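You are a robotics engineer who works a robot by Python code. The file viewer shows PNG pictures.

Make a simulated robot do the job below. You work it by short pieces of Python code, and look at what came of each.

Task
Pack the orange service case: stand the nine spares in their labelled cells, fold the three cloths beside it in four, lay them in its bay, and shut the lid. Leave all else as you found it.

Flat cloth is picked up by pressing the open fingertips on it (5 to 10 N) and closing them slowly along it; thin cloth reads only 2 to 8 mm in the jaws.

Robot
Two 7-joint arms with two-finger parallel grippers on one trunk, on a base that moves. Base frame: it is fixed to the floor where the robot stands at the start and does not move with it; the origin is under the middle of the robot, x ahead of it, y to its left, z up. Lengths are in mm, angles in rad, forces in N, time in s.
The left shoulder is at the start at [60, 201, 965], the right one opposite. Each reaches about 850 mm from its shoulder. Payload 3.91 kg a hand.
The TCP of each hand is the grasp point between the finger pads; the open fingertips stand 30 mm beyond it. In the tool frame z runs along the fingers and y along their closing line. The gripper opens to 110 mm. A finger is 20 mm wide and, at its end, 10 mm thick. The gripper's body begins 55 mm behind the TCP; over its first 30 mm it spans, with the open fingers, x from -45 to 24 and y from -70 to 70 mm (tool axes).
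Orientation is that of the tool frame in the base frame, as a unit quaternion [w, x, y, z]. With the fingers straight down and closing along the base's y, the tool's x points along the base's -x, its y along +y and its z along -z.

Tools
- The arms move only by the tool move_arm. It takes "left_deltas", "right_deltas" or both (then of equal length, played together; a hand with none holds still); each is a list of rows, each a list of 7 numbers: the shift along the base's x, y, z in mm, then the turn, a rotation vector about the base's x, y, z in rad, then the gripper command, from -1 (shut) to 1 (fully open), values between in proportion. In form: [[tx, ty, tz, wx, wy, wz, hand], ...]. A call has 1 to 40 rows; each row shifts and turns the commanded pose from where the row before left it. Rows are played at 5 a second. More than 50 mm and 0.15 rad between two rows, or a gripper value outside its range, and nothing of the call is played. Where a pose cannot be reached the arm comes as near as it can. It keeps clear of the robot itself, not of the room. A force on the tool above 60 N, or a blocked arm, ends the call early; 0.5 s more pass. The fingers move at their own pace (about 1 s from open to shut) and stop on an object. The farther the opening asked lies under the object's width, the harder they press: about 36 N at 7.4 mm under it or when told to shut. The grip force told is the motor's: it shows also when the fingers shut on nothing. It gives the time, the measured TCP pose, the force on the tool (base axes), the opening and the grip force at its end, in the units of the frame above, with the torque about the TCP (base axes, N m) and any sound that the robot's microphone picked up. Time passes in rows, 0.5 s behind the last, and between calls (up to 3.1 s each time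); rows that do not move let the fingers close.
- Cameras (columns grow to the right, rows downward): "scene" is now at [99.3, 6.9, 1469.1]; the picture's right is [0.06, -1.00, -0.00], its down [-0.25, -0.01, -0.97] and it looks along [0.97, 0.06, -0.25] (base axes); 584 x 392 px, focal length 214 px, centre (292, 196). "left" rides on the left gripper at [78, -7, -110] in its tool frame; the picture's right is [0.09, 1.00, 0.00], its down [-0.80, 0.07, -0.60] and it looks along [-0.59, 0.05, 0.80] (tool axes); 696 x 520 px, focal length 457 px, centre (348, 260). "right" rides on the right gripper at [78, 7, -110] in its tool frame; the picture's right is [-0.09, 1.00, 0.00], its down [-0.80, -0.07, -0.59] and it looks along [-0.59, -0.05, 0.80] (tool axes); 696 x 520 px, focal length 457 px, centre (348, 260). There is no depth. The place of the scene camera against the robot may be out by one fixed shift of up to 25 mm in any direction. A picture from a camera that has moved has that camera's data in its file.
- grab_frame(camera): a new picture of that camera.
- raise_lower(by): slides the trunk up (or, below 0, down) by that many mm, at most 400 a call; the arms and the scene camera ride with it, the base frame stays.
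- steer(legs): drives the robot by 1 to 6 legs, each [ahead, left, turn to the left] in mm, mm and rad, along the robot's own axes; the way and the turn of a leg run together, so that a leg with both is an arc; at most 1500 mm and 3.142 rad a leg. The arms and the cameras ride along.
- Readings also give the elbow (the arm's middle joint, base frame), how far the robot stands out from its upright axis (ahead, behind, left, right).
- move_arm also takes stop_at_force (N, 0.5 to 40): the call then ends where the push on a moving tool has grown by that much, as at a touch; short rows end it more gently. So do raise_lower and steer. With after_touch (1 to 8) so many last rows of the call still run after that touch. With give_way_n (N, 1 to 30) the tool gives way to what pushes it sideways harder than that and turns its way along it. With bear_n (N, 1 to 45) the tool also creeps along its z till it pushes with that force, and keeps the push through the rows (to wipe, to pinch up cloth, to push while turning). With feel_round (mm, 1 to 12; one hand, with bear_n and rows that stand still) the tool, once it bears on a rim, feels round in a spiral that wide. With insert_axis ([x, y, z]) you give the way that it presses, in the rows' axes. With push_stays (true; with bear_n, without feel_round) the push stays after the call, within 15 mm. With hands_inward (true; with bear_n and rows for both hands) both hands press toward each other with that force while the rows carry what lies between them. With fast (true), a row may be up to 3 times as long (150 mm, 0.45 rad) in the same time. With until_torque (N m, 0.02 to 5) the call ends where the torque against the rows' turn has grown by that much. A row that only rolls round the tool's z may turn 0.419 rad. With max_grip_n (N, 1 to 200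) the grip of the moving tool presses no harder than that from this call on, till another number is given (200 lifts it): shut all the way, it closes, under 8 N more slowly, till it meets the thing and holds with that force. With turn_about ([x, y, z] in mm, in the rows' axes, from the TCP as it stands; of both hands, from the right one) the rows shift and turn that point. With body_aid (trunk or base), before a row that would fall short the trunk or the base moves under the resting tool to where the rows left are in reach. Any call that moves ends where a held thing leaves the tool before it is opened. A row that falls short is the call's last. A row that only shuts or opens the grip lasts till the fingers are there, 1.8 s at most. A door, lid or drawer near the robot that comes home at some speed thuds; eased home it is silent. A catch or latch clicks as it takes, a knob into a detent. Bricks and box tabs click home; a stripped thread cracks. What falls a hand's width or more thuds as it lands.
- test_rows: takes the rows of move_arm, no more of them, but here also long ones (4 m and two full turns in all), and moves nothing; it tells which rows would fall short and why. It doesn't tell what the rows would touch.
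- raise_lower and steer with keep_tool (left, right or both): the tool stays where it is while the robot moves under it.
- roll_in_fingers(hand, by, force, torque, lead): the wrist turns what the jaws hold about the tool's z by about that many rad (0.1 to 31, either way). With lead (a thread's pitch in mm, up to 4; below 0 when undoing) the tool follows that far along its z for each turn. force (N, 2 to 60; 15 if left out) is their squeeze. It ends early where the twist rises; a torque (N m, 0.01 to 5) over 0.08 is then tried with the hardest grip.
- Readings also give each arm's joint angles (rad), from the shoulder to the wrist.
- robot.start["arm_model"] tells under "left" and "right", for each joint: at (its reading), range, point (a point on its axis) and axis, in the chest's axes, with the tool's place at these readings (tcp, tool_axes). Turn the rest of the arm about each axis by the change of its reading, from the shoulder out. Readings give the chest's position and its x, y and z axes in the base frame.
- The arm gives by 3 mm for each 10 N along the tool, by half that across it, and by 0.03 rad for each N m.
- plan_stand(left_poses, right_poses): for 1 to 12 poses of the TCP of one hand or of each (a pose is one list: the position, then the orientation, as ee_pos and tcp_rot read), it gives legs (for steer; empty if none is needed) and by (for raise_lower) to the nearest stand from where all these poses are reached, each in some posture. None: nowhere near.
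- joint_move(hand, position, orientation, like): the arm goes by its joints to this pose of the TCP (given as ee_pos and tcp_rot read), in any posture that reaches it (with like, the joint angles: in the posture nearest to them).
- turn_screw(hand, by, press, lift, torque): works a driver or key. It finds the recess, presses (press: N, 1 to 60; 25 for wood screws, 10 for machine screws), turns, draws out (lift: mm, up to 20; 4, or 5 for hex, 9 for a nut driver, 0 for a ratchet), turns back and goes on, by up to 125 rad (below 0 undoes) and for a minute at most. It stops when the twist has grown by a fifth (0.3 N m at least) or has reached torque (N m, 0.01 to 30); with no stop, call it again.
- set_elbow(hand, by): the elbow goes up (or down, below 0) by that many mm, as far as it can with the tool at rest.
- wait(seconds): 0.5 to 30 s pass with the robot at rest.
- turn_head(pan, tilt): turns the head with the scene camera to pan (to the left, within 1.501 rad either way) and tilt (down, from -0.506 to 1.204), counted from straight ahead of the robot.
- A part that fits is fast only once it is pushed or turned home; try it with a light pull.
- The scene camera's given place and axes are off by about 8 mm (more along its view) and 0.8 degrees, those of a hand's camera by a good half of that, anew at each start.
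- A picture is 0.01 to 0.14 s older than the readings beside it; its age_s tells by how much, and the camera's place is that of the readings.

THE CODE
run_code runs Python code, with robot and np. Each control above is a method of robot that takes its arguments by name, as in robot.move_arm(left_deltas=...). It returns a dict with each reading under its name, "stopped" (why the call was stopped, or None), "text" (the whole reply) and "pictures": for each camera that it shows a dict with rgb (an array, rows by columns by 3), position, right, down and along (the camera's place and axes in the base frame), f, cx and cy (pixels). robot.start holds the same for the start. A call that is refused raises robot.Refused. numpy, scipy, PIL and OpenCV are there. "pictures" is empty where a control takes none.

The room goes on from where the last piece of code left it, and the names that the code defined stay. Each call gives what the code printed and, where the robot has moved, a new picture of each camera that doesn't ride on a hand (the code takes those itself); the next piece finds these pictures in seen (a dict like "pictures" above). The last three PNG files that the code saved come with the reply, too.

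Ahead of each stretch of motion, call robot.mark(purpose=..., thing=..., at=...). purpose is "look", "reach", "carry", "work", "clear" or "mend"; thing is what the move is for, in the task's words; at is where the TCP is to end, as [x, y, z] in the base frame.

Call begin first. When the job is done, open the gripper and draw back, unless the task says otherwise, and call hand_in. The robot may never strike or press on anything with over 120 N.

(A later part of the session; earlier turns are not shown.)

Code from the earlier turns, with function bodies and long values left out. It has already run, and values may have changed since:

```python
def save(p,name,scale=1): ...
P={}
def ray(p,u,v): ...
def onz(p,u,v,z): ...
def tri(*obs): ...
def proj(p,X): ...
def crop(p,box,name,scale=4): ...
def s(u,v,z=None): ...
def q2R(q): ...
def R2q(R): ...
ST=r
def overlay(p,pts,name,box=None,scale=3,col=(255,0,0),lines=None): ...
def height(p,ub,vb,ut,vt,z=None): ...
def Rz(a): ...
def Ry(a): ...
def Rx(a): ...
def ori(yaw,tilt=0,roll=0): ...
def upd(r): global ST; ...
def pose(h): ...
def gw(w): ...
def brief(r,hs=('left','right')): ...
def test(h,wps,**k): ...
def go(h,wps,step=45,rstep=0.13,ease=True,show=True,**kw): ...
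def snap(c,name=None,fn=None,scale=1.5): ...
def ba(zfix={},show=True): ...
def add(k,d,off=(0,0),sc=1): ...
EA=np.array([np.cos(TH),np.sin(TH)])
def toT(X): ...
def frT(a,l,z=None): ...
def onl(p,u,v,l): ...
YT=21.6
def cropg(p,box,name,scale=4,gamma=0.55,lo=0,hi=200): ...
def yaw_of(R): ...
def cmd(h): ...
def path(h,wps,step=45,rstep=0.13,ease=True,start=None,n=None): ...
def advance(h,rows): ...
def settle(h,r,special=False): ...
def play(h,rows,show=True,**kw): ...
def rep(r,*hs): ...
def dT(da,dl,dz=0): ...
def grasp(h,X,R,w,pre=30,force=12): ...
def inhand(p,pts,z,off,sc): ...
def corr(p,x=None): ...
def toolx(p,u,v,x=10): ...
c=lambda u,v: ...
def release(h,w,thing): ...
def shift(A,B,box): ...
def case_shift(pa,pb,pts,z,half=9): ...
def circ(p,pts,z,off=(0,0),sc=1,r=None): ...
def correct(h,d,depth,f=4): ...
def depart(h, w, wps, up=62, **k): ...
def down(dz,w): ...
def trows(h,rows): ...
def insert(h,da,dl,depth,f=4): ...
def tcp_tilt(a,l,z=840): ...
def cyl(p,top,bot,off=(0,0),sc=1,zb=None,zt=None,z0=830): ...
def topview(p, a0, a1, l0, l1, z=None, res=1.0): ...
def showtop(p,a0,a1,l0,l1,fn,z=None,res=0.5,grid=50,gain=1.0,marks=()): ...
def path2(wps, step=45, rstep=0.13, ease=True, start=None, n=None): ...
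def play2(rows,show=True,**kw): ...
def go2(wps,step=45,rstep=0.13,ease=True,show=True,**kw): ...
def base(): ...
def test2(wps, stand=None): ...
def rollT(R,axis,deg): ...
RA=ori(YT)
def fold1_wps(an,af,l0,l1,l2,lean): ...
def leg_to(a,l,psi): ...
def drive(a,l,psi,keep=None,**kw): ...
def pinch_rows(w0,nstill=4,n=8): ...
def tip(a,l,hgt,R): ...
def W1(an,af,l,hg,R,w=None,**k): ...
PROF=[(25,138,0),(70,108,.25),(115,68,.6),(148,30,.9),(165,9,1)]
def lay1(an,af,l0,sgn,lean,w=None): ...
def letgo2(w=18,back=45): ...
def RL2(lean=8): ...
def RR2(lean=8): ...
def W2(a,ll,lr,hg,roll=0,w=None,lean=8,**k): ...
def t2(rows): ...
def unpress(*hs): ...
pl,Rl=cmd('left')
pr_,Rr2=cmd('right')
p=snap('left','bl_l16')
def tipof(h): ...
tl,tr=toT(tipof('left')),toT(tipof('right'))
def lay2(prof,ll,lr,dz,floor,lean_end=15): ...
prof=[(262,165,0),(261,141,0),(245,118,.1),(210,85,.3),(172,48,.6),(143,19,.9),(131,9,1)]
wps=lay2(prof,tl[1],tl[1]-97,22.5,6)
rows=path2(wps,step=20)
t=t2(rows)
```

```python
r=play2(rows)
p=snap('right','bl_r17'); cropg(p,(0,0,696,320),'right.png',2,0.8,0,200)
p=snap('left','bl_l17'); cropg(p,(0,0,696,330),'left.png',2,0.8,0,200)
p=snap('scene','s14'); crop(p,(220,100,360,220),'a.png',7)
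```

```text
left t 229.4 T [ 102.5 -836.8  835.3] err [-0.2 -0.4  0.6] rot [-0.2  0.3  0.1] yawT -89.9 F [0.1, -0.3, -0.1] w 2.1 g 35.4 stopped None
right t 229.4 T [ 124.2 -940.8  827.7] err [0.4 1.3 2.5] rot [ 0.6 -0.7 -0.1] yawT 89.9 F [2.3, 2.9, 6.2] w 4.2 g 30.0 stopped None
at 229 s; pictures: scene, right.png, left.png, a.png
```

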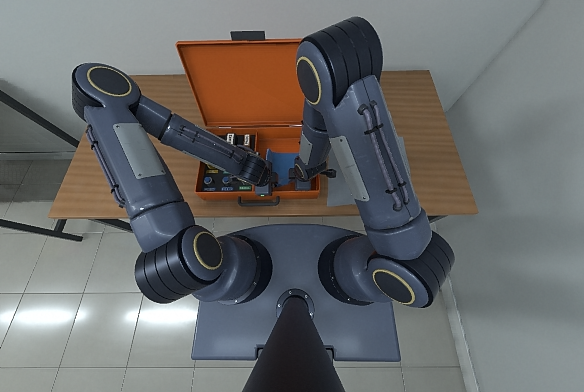

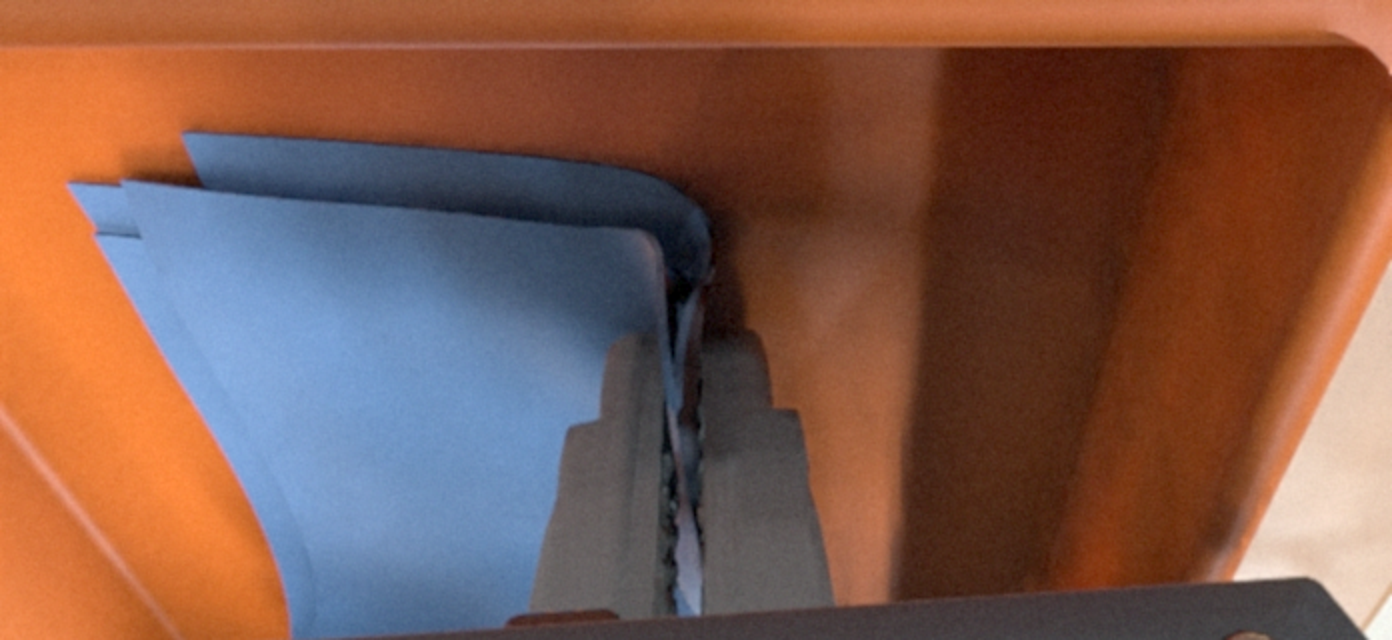

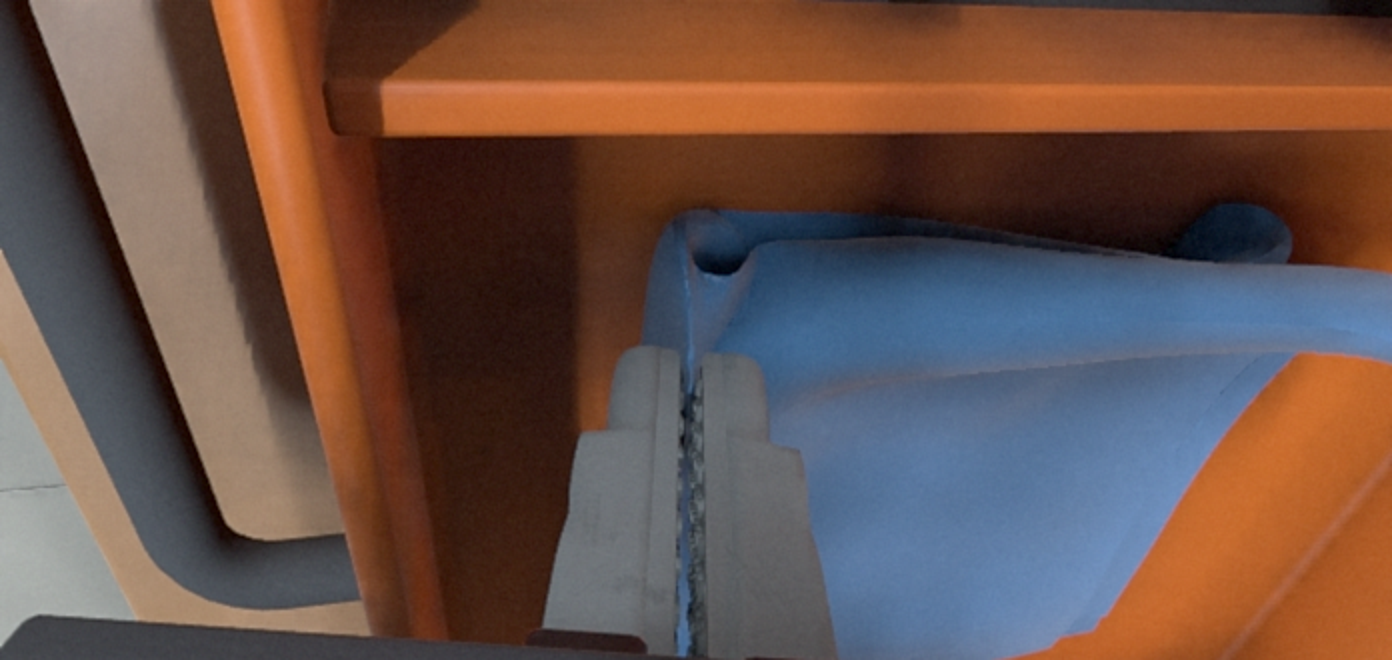

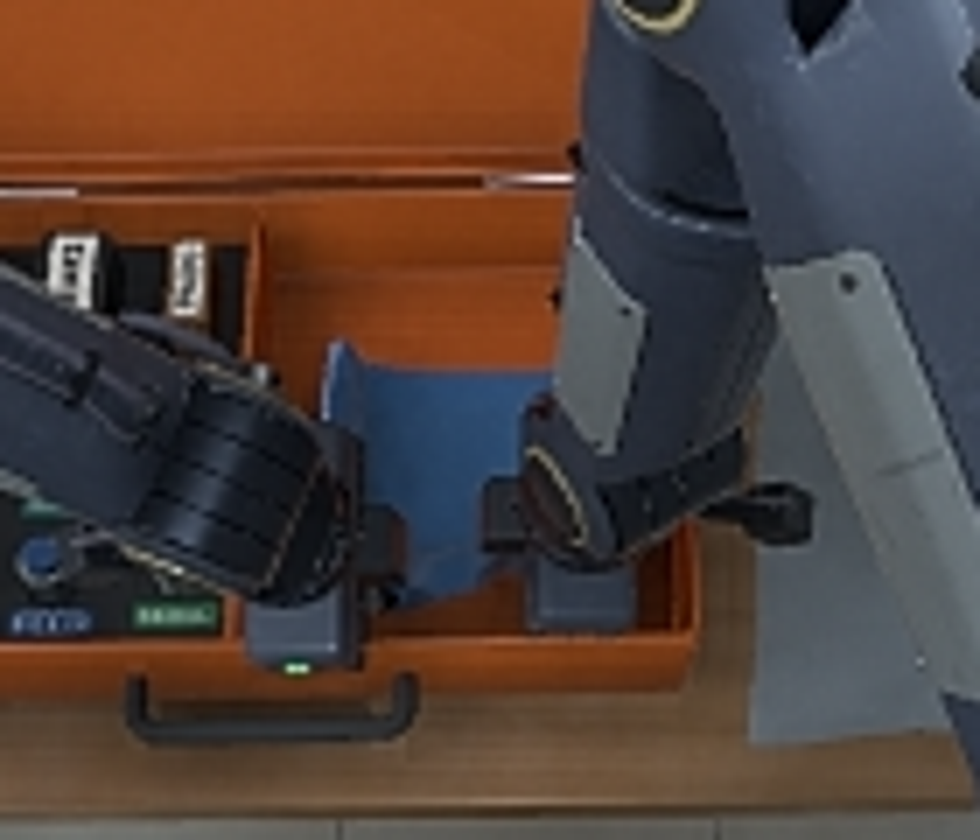

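```python
print(ST['right_moment'],ST['right_contact_force'])
F=np.array(ST['right_contact_force']);M=np.array(ST['right_moment'])*1000
r0=np.cross(F,M)/(F@F); 
for t in(0,20,40,60): print(toT(pose('right')[0]+r0+t*F/np.linalg.norm(F)))
robot.mark(purpose="clear",thing="blue cloth",at=frT(110,-940,900).round().tolist())
g=gw(20)
rows=dict(left=[[0,0,0,0,0,0,g]]*2+[[*dT(-1,0,10),0,0,0,g],[*dT(-4,0,16),0,0,0,g],[*dT(-6,0,22),0,0,0,g],[*dT(-4,0,14),0,0,0,g]],
          right=[[0,0,3,0,0,0,g],[0,0,2,0,0,0,g]]+[[*dT(-4,0,10),0,0,0,g],[*dT(-9,0,14),0,0,0,g],[*dT(-11,0,20),0,0,0,g],[*dT(-6,0,18),0,0,0,g]])
print(t2(rows)); r=play2(rows)
p=snap('right','bl_r18'); cropg(p,(0,0,696,320),'right.png',2,0.8,0,200)
p=snap('left','bl_l18'); cropg(p,(0,0,696,330),'left.png',2,0.8,0,200)
```

```text
[0.1, -0.08, 0.06] [2.3, 2.9, 6.2]
[ 139.5 -936.9  818.6]
[ 148.4 -931.8  835.8]
[ 157.3 -926.7  853. ]
[ 166.2 -921.6  870.1]
every row is in reach
left t 231.2 T [  87.7 -837.8  897.4] err [ 0.3 -1.3  0.7] rot [-0.2 -0.1  0. ] yawT -89.9 F [-0.3, -0.1, -0.1] w 20.2 g 0.2 stopped None
right t 231.2 T [  93.1 -942.5  892.6] err [ 0.  -0.6  0.4] rot [ 0.2 -0.1 -0.1] yawT 89.8 F [0.4, -0.1, 0.2] w 20.2 g 0.1 stopped None
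at 231 s; pictures: scene, right.png, left.png
```

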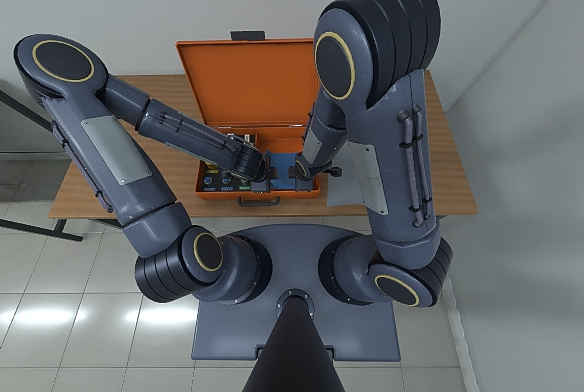

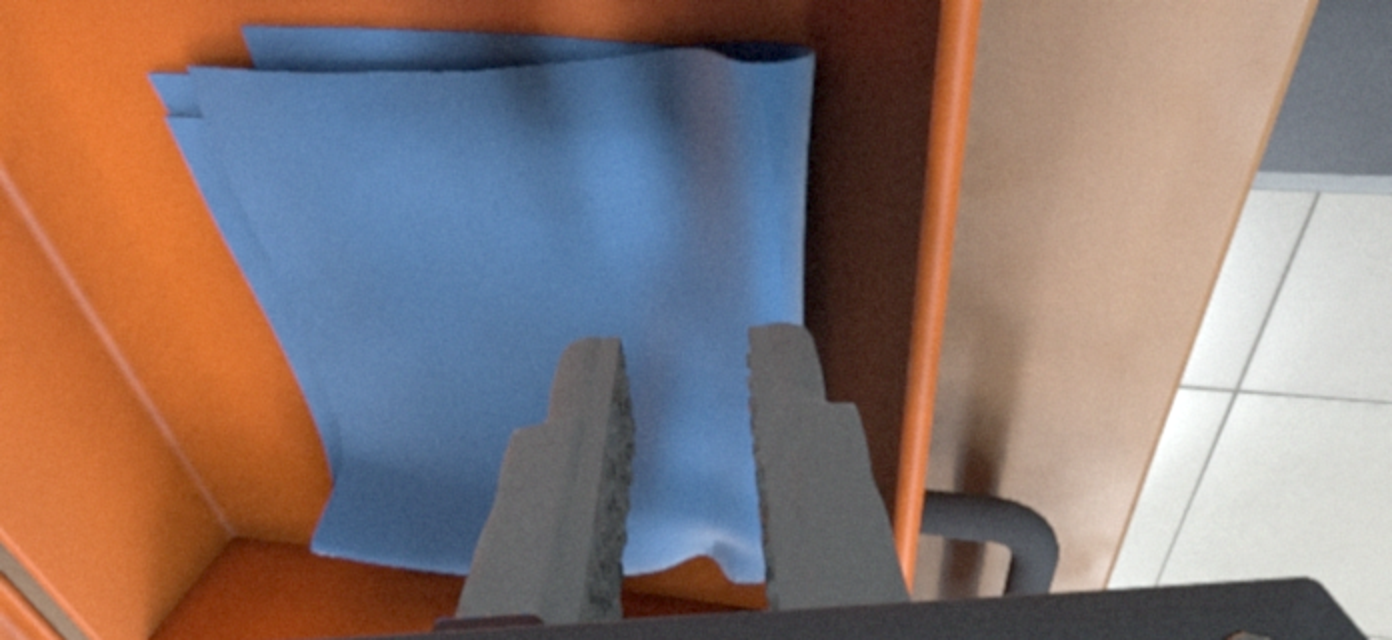

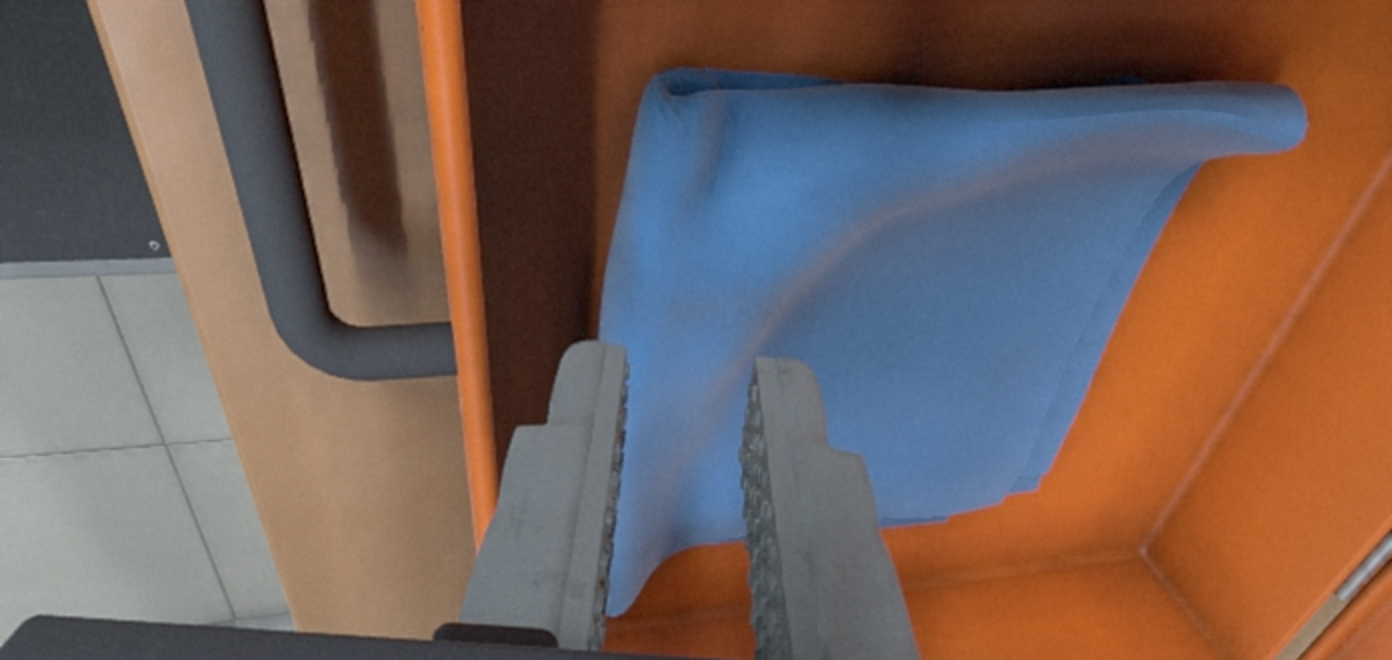

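```python
a,b=corr(P['bl_r18']),corr(P['bl_l18'])
for n,(q1,q2) in dict(front_right=((812,52),(615,612)),front_left=((765,582),(655,80)),rear_left=((313,551),(1305,115)),corner=((168,117),(1040,490))).items():
    x,e=tri((a,q1[0]/2,q1[1]/2),(b,q2[0]/2,q2[1]/2)); print(n,toT(x),e)
print([toT(onz(a,u/2,v/2,790)) for u,v in [(243,27),(188,67),(150,74),(168,117)]])
x,e=tri((a,232/2,538/2),(corr(P['bl_r16']),455/2,412/2)); print(toT(x),e)
```

```text
front_right [  94.1 -972.4  806.6] [5.1, 5.1]
front_left [ 103.7 -813.1  800.7] [0.4, 0.4]
rear_left [ 258.3 -815.3  814.9] [1.5, 1.5]
corner [ 254.3 -953.7  793.9] [0.1, 0.1]
[array([ 224.8, -973.2,  790. ]), array([ 245.2, -964.3,  790. ]), array([ 257.4, -962.6,  790. ]), array([ 258.3, -952. ,  790. ])]
[ 328.8 -782.3  788.6] [0.9, 0.9]
at 231 s; pictures: none, as the robot has not moved
```

```python
for k in('s4','s7','s13'):
    pass
showtop(P['s7'],-20,400,-1440,-1020,'a.png',res=0.45)
robot.mark(purpose="reach",thing="grey cloth",at=tip(47,-1211,0,RA).round().tolist())
r=drive(-258,-1184,0)
p=snap('scene','s15'); showtop(p,-20,400,-1440,-1020,'b.png',res=0.45)
```

```text
leg [ 4.61400e+00 -2.60207e+02  1.00000e-02] now [ -260.1 -1187.1] -0.34 chest z 1138.5 [400.0, 290.0, 430.0, 300.0]
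left t 233.4 T [   88.9 -1095.8   897.5] err [0. 0. 0.] rot [0. 0. 0.] yawT -89.5 F [0.1, 0.0, 0.0] w 20.2 g 0.0 stopped None
right t 233.4 T [   94.9 -1200.4   892.5] err [0. 0. 0.] rot [0. 0. 0.] yawT 90.4 F [0.3, -0.3, 0.3] w 20.2 g 0.1 stopped None
at 233 s; pictures: scene, a.png, b.png
```

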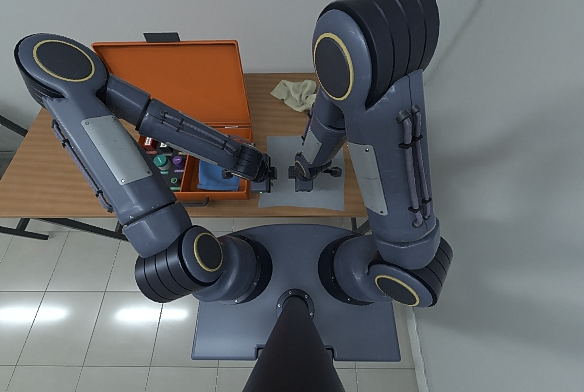

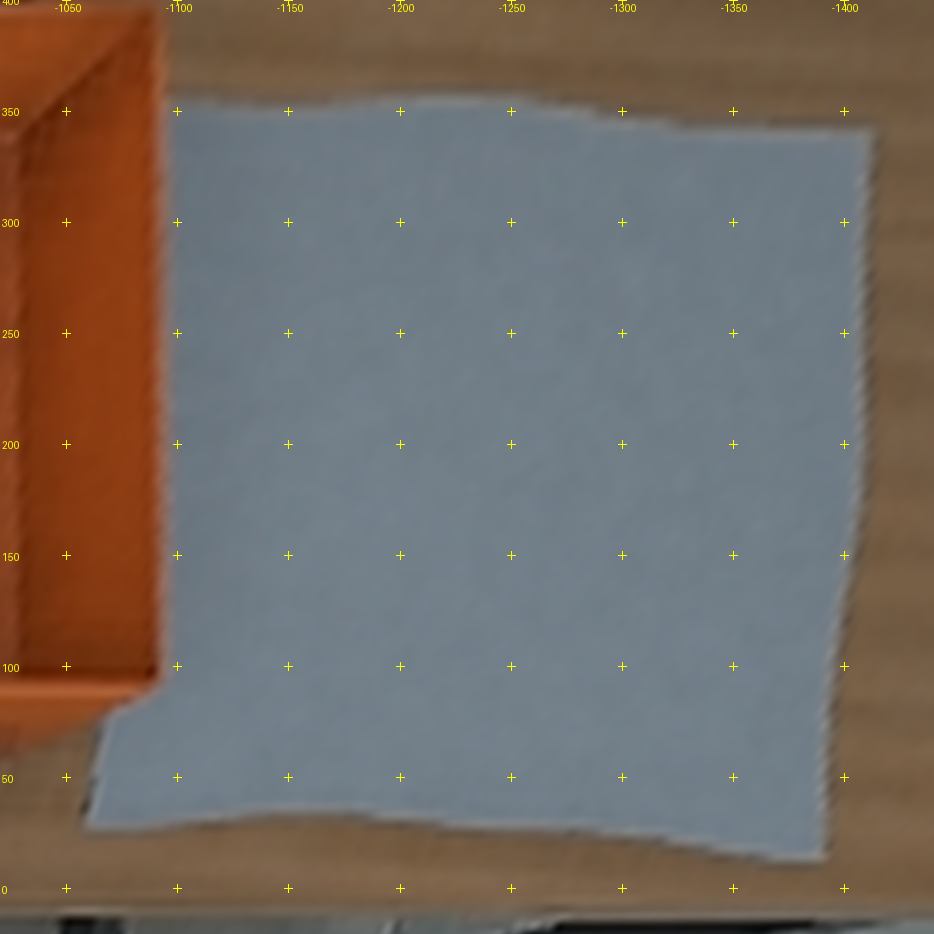

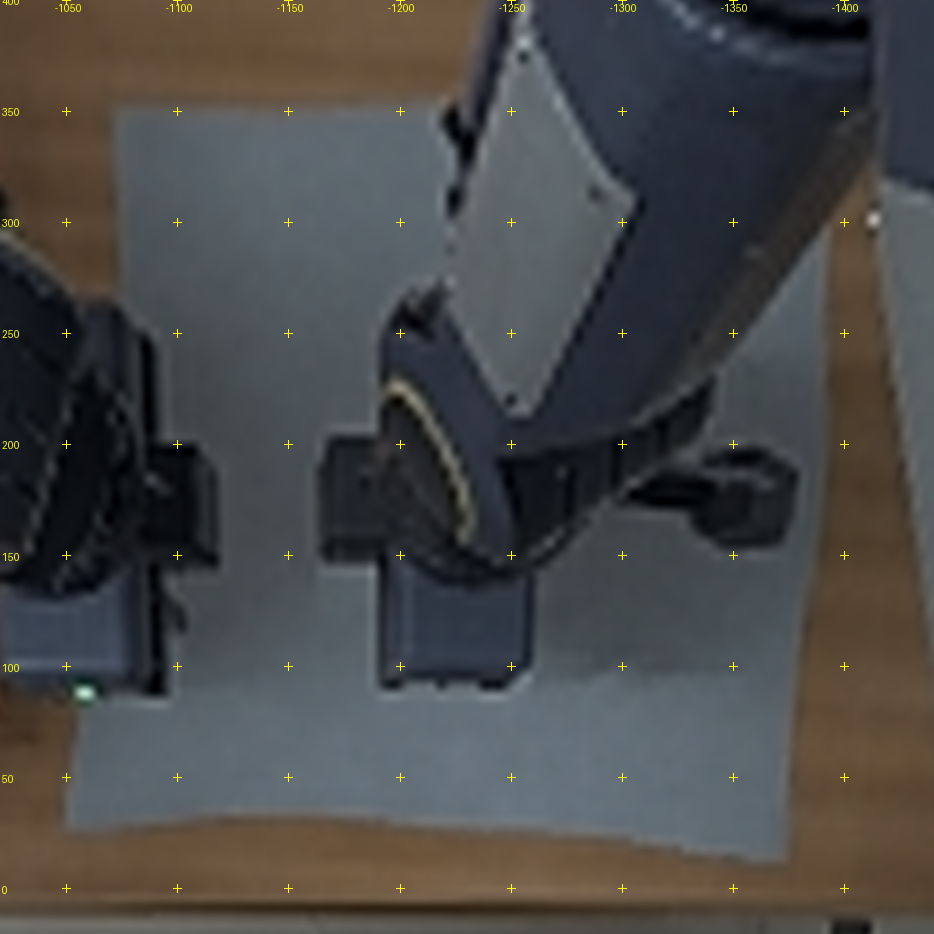

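```python
RG=ori(YT-3.8)
wps=[dict(left=(frT(70,-1100,905),ori(YT-70,4),26),right=(frT(220,-1250,910),ori(YT+55,3),30)),
     dict(left=(tip(49,-1214,100,RG),RG,40),right=(tip(334,-1233,100,RG),RG,40))]
rows=path2(wps); t=t2(rows); print(len(rows['left']),t)
def W1g(Pn,Pf,hg,R,w=None,near='left',**k):
    far='right' if near=='left' else 'left'
    return {near:(tip(*Pn,hg,R),R,w),far:(tip(*Pf,hg,R),R,w),**k}
def lay1g(an,af,l0,sgn,lean,near): return [W1g((an,l0+sgn*x),(af,l0+sgn*x),hg,rollT(RA,'a',-sgn*lean*f),near=near) for x,hg,f in PROF]
print(test2(wps+[W1g((49,-1214),(334,-1233),0,RG),W1g((49,-1122),(334.6,-1122),155,RA)]+lay1g(49,334.6,-1122,-1,20,'left')+[W1g((49,-1320),(334.6,-1320),8,rollT(RA,'a',20))]))
```

```text
16 every row is in reach
every row is in reach
at 233 s; pictures: scene
```

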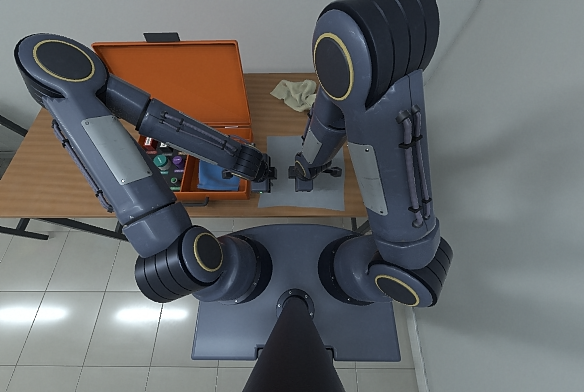

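```python
r=play2(rows)
snap('left','gr_l1','left.png',1.5); snap('right','gr_r1','right.png',1.5)
```

```text
left t 237.3 T [   49.1 -1214.    911.5] err [0.1 0.  0. ] rot [-0.1  0.3  0.1] yawT -3.7 F [-0.3, 0.1, 0.0] w 41.1 g 0.1 stopped None
right t 237.3 T [  334.2 -1233.3   911.3] err [ 0.3 -0.2 -0.2] rot [ 0.1  0.1 -0.1] yawT -3.9 F [0.2, -0.1, 0.1] w 39.2 g 0.0 stopped None
at 237 s; pictures: scene, left.png, right.png
```

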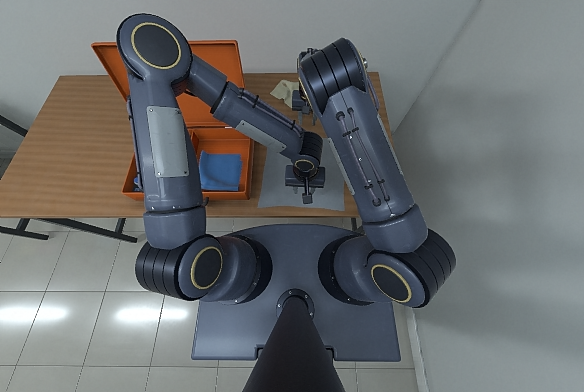

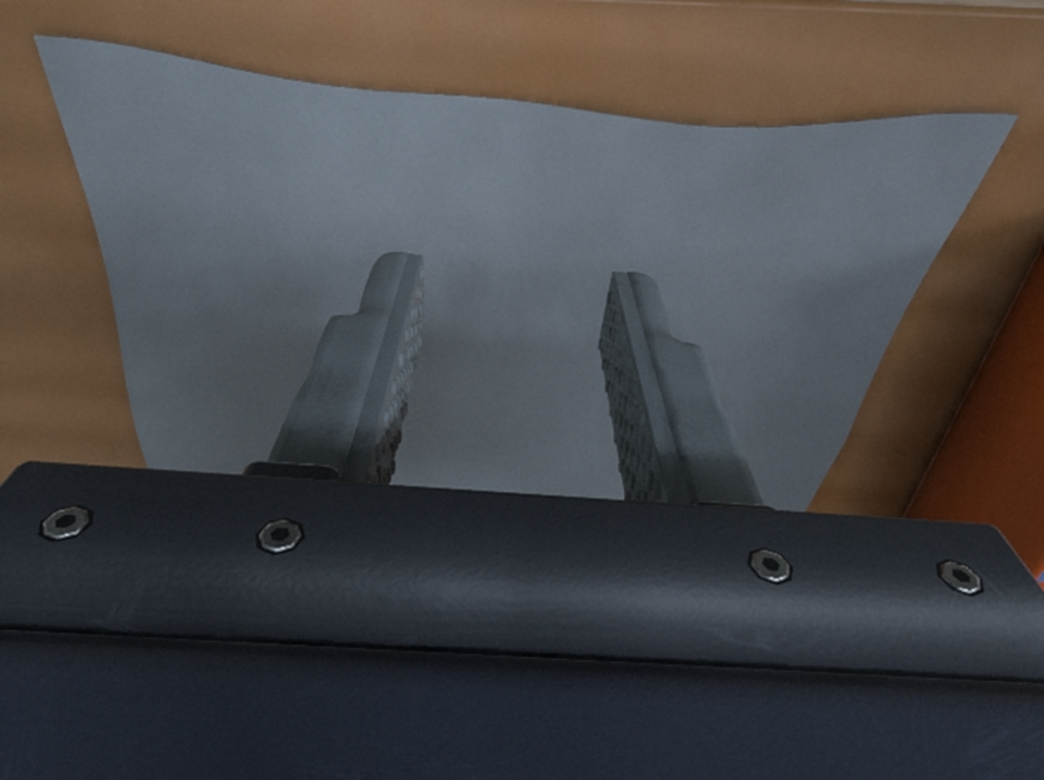

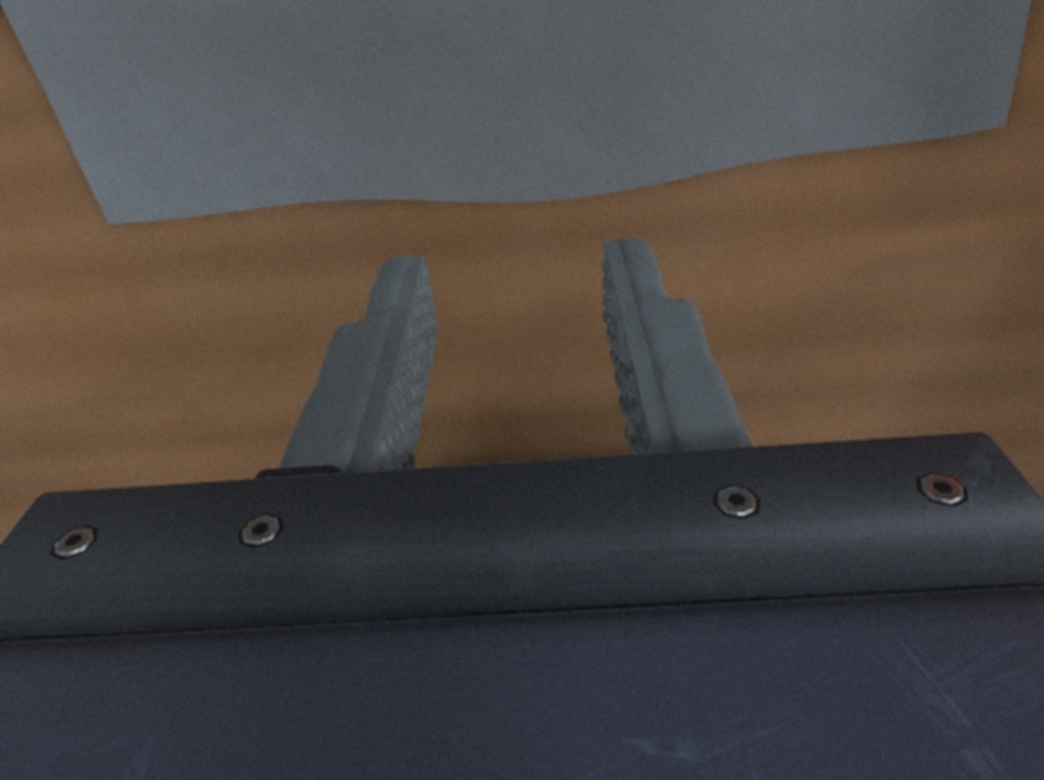

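```python
a,b=corr(P['gr_l1']),corr(P['gr_r1'])
N=np.array([toT(onz(a,u/1.5,v/1.5,779)) for u,v in [(34,35),(1019,115),(530,101),(146,467),(808,509)]]);Fq=np.array([toT(onz(b,u/1.5,v/1.5,779)) for u,v in [(109,223),(1006,126),(540,202)]])
print(N,Fq,N[:2].mean(0),Fq[:2].mean(0))
n0=N[:2,:2].mean(0);f0=Fq[:2,:2].mean(0); u=(f0-n0)/np.linalg.norm(f0-n0); print(np.degrees(np.arctan2(u[1],u[0])))
Pn=n0+u*(N[2,0]+20-n0[0])+[0,-1]; Pf=f0+u*(Fq[2,0]-20-f0[0])+[0,-1]; print(Pn,Pf)
r=go2([W1g(Pn,Pf,35,RG),W1g(Pn,Pf,3,RG,step=18)],step=35)
robot.mark(purpose="work",thing="grey cloth",at=tip(49,-1290,9,RA).round().tolist())
pr=pinch_rows(40,3,6)
r=play2(dict(left=pr,right=pr),bear_n=7)
snap('left','gr_l2','left.png',1.2); snap('right','gr_r2','right.png',1.2)
```

```text
[[   14.3 -1366.5   779. ]
 [   28.9 -1043.9   779. ]
 [   29.3 -1209.7   779. ]
 [  198.2 -1384.7   779. ]
 [  218.6 -1063.    779. ]] [[  338.  -1388.6   779. ]
 [  352.1 -1064.7   779. ]
 [  354.5 -1228.    779. ]] [   21.6 -1205.2   779. ] [  345.05 -1226.65   779.  ]
-3.7940873884188355
[   49.23928997 -1208.03293483] [  334.52312241 -1226.95189666]
left t 238.9 T [   48.9 -1208.4   813.8] err [-0.2 -0.4 -0.7] rot [-0.1  0.3  0. ] yawT -3.8 F [-0.2, -0.5, 0.1] w 41.1 g 0.0 stopped None
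right t 238.9 T [  334.3 -1227.2   813.9] err [-0.1 -0.3 -0.6] rot [0.1 0.  0. ] yawT -3.8 F [0.4, -0.2, 0.4] w 39.2 g 0.1 stopped None
left t 243.3 T [   49.1 -1208.7   811.2] err [0. 0. 0.] rot [0. 0. 0.] yawT -3.8 F [0.3, 0.1, 6.6] w 2.2 g 34.0 stopped None
right t 243.3 T [  335.  -1226.8   812. ] err [0. 0. 0.] rot [0. 0. 0.] yawT -3.9 F [-1.3, 0.0, 8.6] w 2.4 g 32.8 stopped None
at 243 s; pictures: scene, left.png, right.png
```

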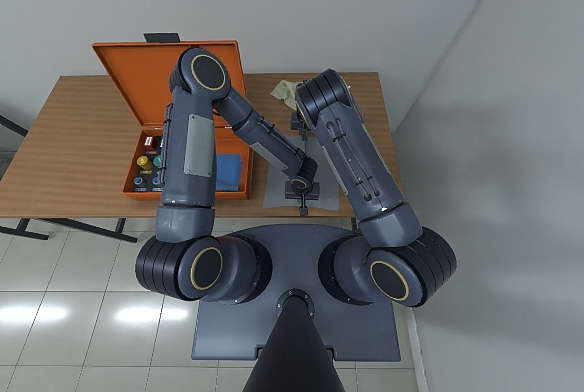

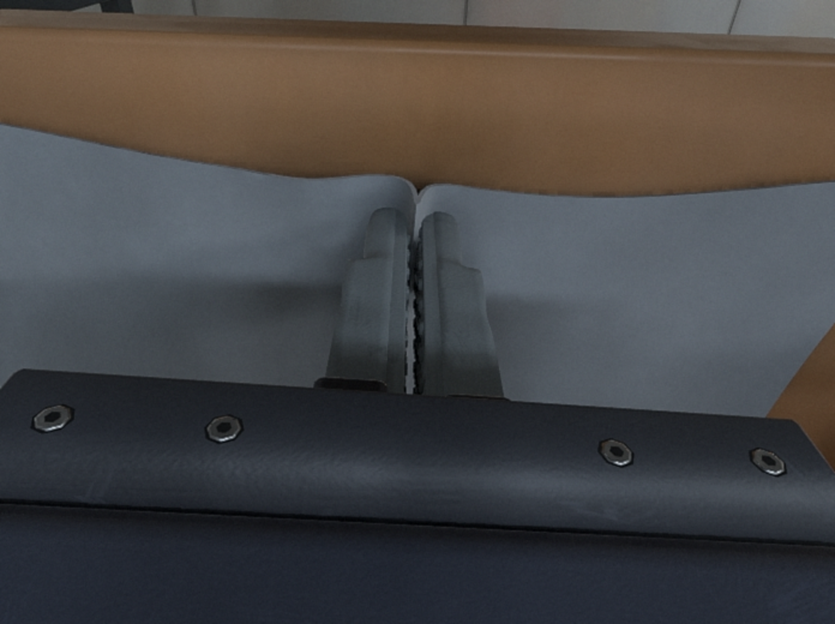

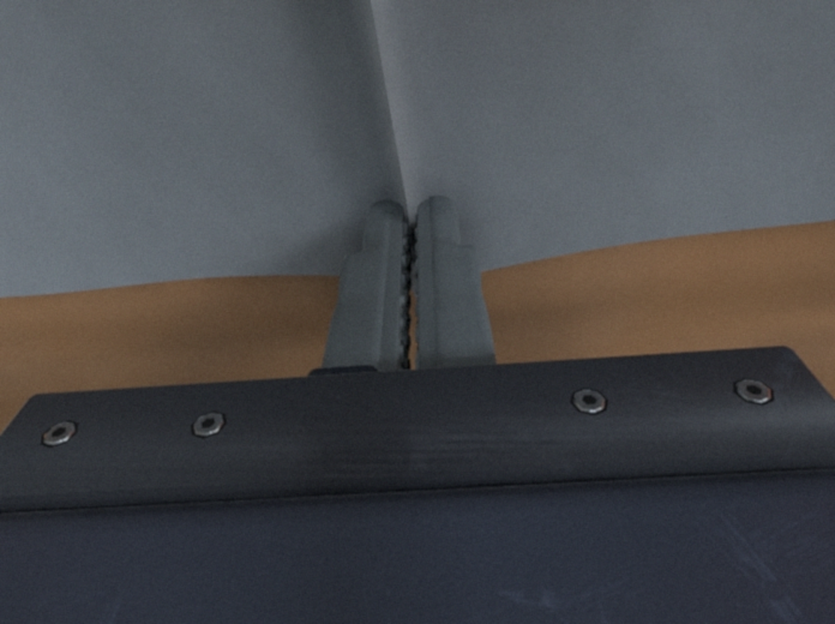

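```python
unpress('left','right')
dist=np.linalg.norm(tipof('left')[:2]-tipof('right')[:2]); an=49.;af=an+dist; print(dist)
tl,tr=toT(tipof('left'))[:2],toT(tipof('right'))[:2]
def mid(f): 
    c=(tl+tr)/2*(1-f)+np.array([(an+af)/2,-1122])*f; ang=np.arctan2(*(tr-tl)[::-1])*(1-f); u=np.array([np.cos(ang),np.sin(ang)])*dist/2
    return c-u,c+u,ori(YT+np.degrees(ang))
up=[W1g(*mid(.04)[:2],25,mid(.04)[2]),W1g(*mid(.72)[:2],105,mid(.72)[2]),W1g(*mid(1)[:2],156,RA)]
rows=path2(up,step=24)
endst={h:(up[-1][h][0],RA,-1) for h in('left','right')}
PROF=[(25,138,0),(70,108,.25),(115,68,.6),(148,30,.9),(163,7,1)]
dn=path2(lay1g(an,af,-1122,-1,0,'left'),step=20,start=endst)
rows={h:rows[h]+[[0,0,0,0,0,0,-1]]*3+dn[h] for h in rows}; t=t2(rows); print(len(rows['left']),t)
if 'every row' in t:
    r=play2(rows)
    snap('left','gr_l3','left.png',1.3); snap('right','gr_r3','right.png',1.3)
```

```text
286.70759235475686
26 every row is in reach
left t 248.9 T [   49.  -1285.7   818.6] err [ 0.3 -0.7  0.1] rot [-0.1 -0.2 -0.3] yawT -0.3 F [-0.2, -0.4, 1.7] w 2.4 g 33.8 stopped None
right t 248.9 T [  334.9 -1286.4   817.6] err [-0.3 -1.6 -0.9] rot [-0.   0.1  0.3] yawT 0.3 F [0.4, -0.7, 1.8] w 2.4 g 32.8 stopped None
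at 249 s; pictures: scene, left.png, right.png
```

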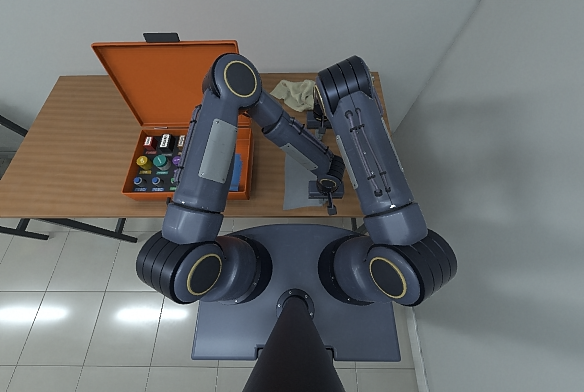

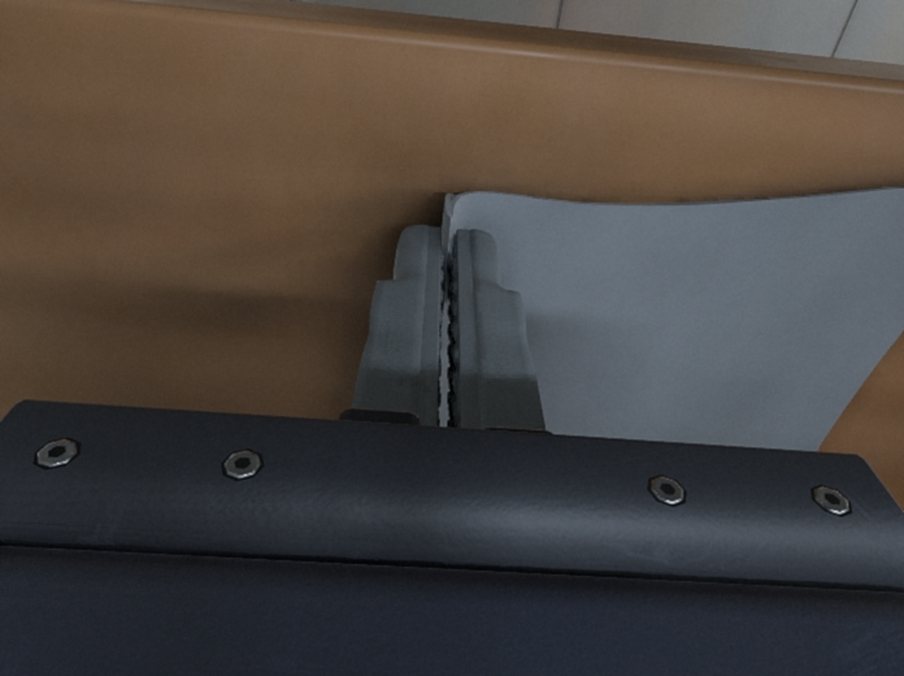

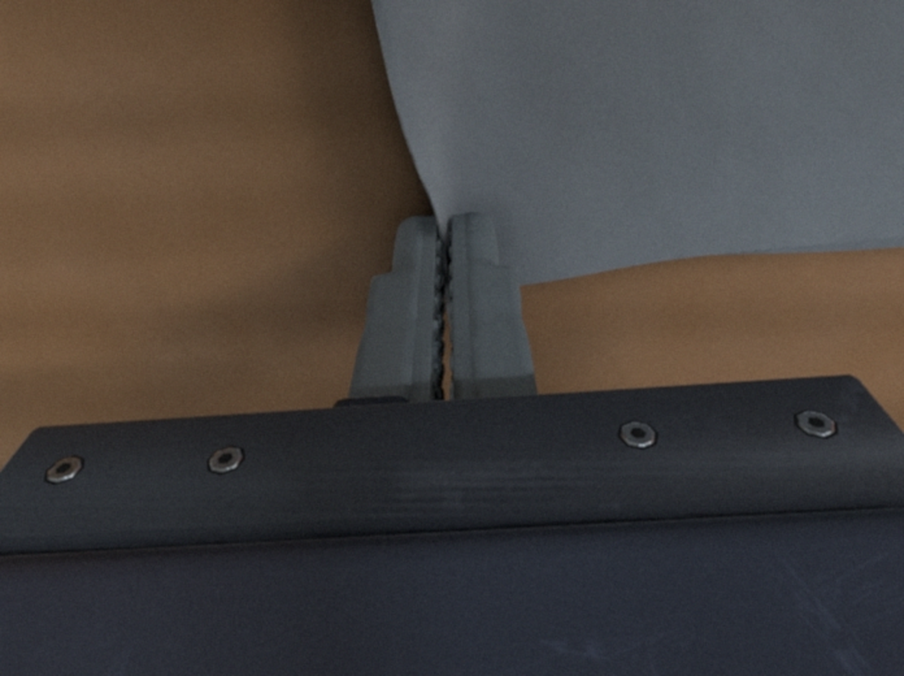

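```python
robot.mark(purpose="clear",thing="grey cloth",at=tip(49,-1325,50,RA).round().tolist())
g=gw(22)
def sweep(da,dl): return [[0,0,1,0,0,0,g],[0,0,0,0,0,0,g]]+[[*dT(da*f,dl*f,0),0,0,0,g] for f in(.2,.3,.3,.2)]+[[*dT(da*.1,dl*.1,12),0,0,0,g],[0,0,22,0,0,0,g],[0,0,14,0,0,0,g]]
rows=dict(left=sweep(0,-36),right=sweep(0,-36)); t=t2(rows); print(t)
if 'every row' in t:
    r=play2(rows)
    snap('left','gr_l4','left.png',1.3); snap('right','gr_r4','right.png',1.3)
    p=snap('scene','s16'); showtop(p,-20,400,-1440,-1020,'b.png',res=0.5)
```

```text
every row is in reach
left t 251.7 T [   48.7 -1323.9   867.4] err [-0.6  0.5 -0.1] rot [-0.1 -0.1 -0.3] yawT -0.3 F [-0.2, -0.6, 0.2] w 22.4 g 0.0 stopped None
right t 251.7 T [  335.3 -1325.2   867.2] err [-0.2 -0.7 -0.3] rot [-0.   0.2  0.3] yawT 0.3 F [0.3, -0.3, 0.2] w 22.4 g 0.0 stopped None
at 252 s; pictures: scene, left.png, right.png, b.png
```

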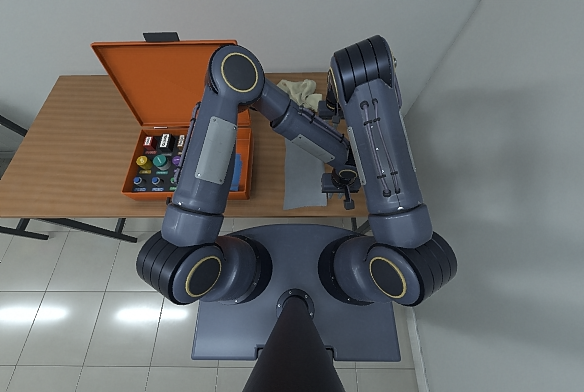

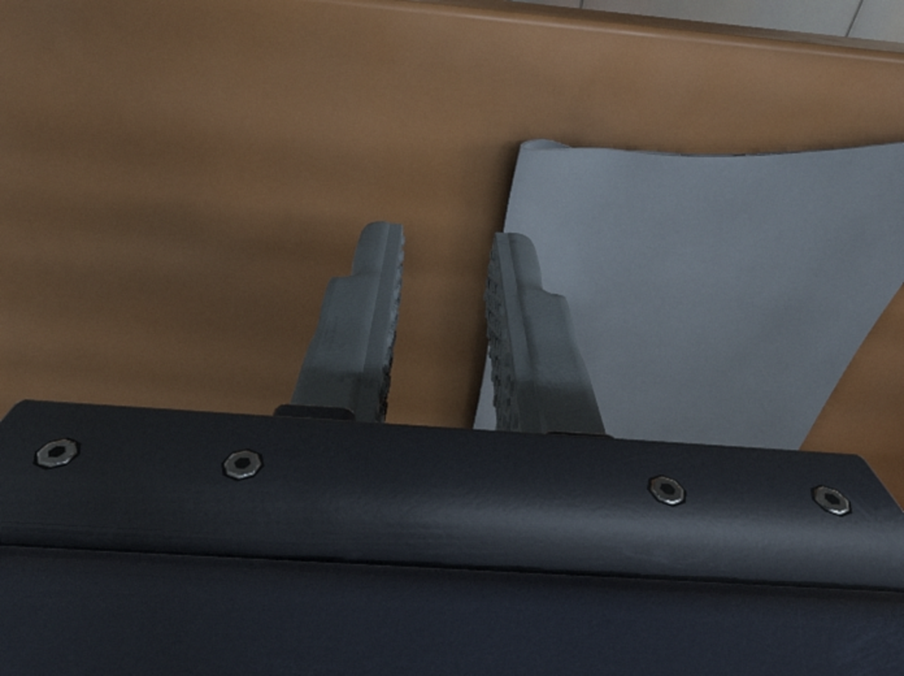

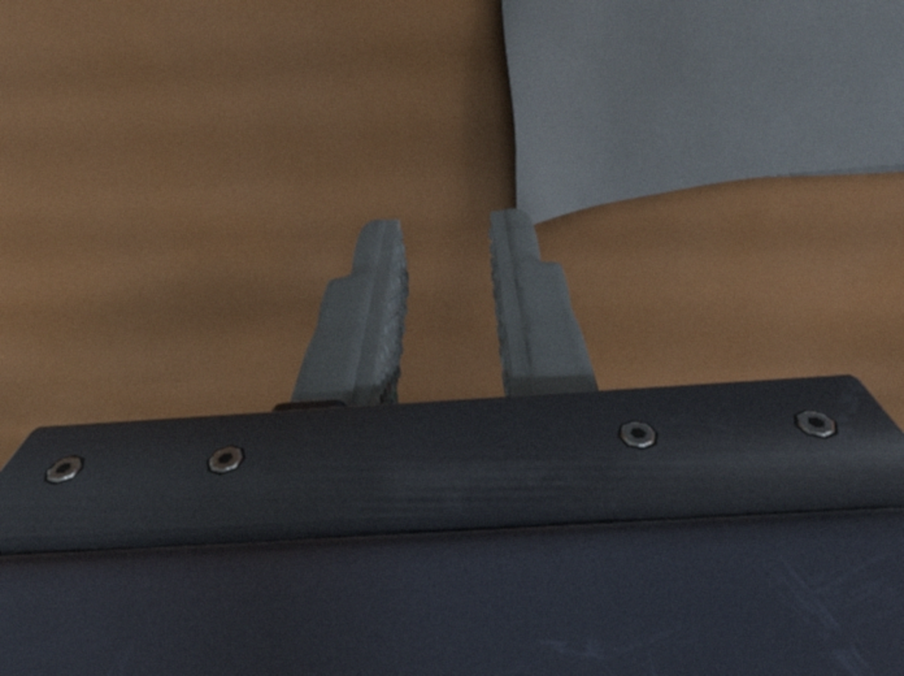

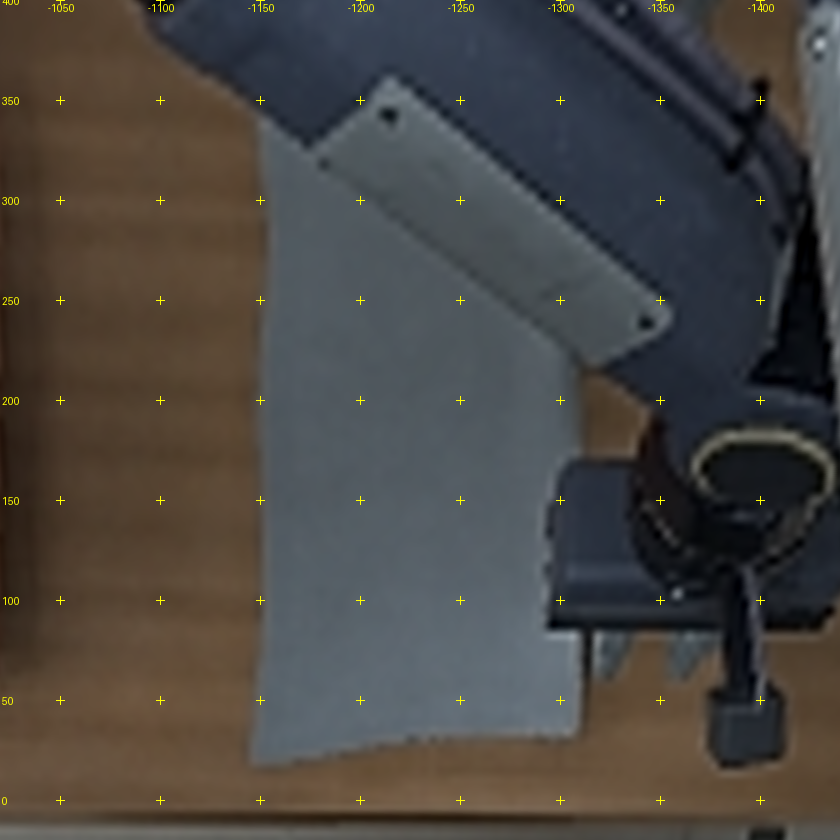

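```python
a,b=corr(P['gr_l4']),corr(P['gr_r4'])
print([toT(onz(a,u/1.3,v/1.3,783)) for u,v in [(521,143),(700,156),(900,143),(803,446),(474,427)]],[toT(onz(b,u/1.3,v/1.3,783)) for u,v in [(537,223),(700,186),(900,172),(501,0)]])
ll,lr,am=-1179,-1280,188
def W2w(a,hl,hr,wl,wr,**k): return dict(left=(tip(a,ll,hl,RL2()),RL2(),wl),right=(tip(a,lr,hr,RR2()),RR2(),wr),**k)
robot.mark(purpose="reach",thing="grey cloth",at=tip(am,lr,0,RR2()).round().tolist())
wps=[dict(left=(frT(85,-1180,905),ori(YT-40,3),45),right=(frT(305,-1335,890),ori(YT+35,5),30)),
     dict(left=(tip(170,ll+18,62,RL2()),ori(YT-82,8),76),right=(tip(215,lr-22,50,RR2()),ori(YT+80,8),40)),
     W2w(am,50,26,76,40),W2w(am,45,7,76,40,step=18)]
rows=path2(wps); t=t2(rows); print(len(rows['left']),t)
print(test2(wps+[W2w(am,45,42,76,40),W2w(am,0,42,76,40),W2w(am,215,235,0,0)]))
```

```text
[array([   33.2, -1301.1,   783. ]), array([   32.2, -1241.7,   783. ]), array([   22.2, -1178.1,   783. ]), array([  162.1, -1146.9,   783. ]), array([  162.9, -1301.9,   783. ])] [array([  356., -1295.,   783.]), array([  346.6, -1238.8,   783. ]), array([  347.1, -1171.4,   783. ]), array([  284.8, -1305.8,   783. ])]
15 every row is in reach
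every row is in reach
at 252 s; pictures: scene
```

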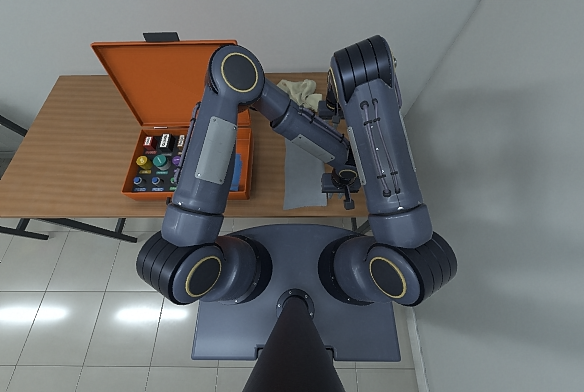

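```python
def W2w(hl,hr,wl,wr,al=186,ar=192,**k): return dict(left=(tip(al,ll,hl,RL2()),RL2(),wl),right=(tip(ar,lr,hr,RR2()),RR2(),wr),**k)
wps=wps[:2]+[W2w(48,26,70,60),W2w(40,7,70,60,step=18)]
r=go2(wps)
robot.mark(purpose="work",thing="grey cloth",at=tip(192,lr,25,RR2()).round().tolist())
r=play('right',pinch_rows(60,3,7),bear_n=6)
p=snap('left','gr_l5'); cropg(p,(0,0,696,330),'a.png',2,0.8,0,170)
unpress('right')
r=play('right',[[0,0,z,0,0,0,-1] for z in (7,12,9)])
p=snap('left','gr_l6'); cropg(p,(0,0,696,330),'left.png',2,0.8,0,170)
p=snap('right','gr_r6'); cropg(p,(0,0,696,320),'right.png',2,0.8,0,170)
```

```text
left t 255.1 T [  185.6 -1173.9   850.5] err [-0.7  0.8 -0.7] rot [-0.2 -0.  -0.4] yawT -90.4 F [0.1, -0.6, 0.0] w 70.2 g 0.0 stopped None
right t 255.1 T [  191.7 -1283.2   818.1] err [-0.7  0.8 -0.1] rot [-0.4  0.1 -0.2] yawT 89.8 F [0.3, -0.1, 0.2] w 59.5 g 0.0 stopped None
right t 259.3 T [  192.1 -1282.4   813.5] err [0. 0. 0.] rot [0. 0. 0.] yawT 89.8 F [1.4, 0.3, 5.3] w 2.4 g 29.0 stopped None
right t 260.4 T [  191.4 -1283.2   839.5] err [-0.4 -1.   1. ] rot [-0.   0.1  0.2] yawT 90.0 F [0.2, -0.2, 0.1] w 2.4 g 28.5 stopped None
at 260 s; pictures: scene, a.png, left.png, right.png
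```

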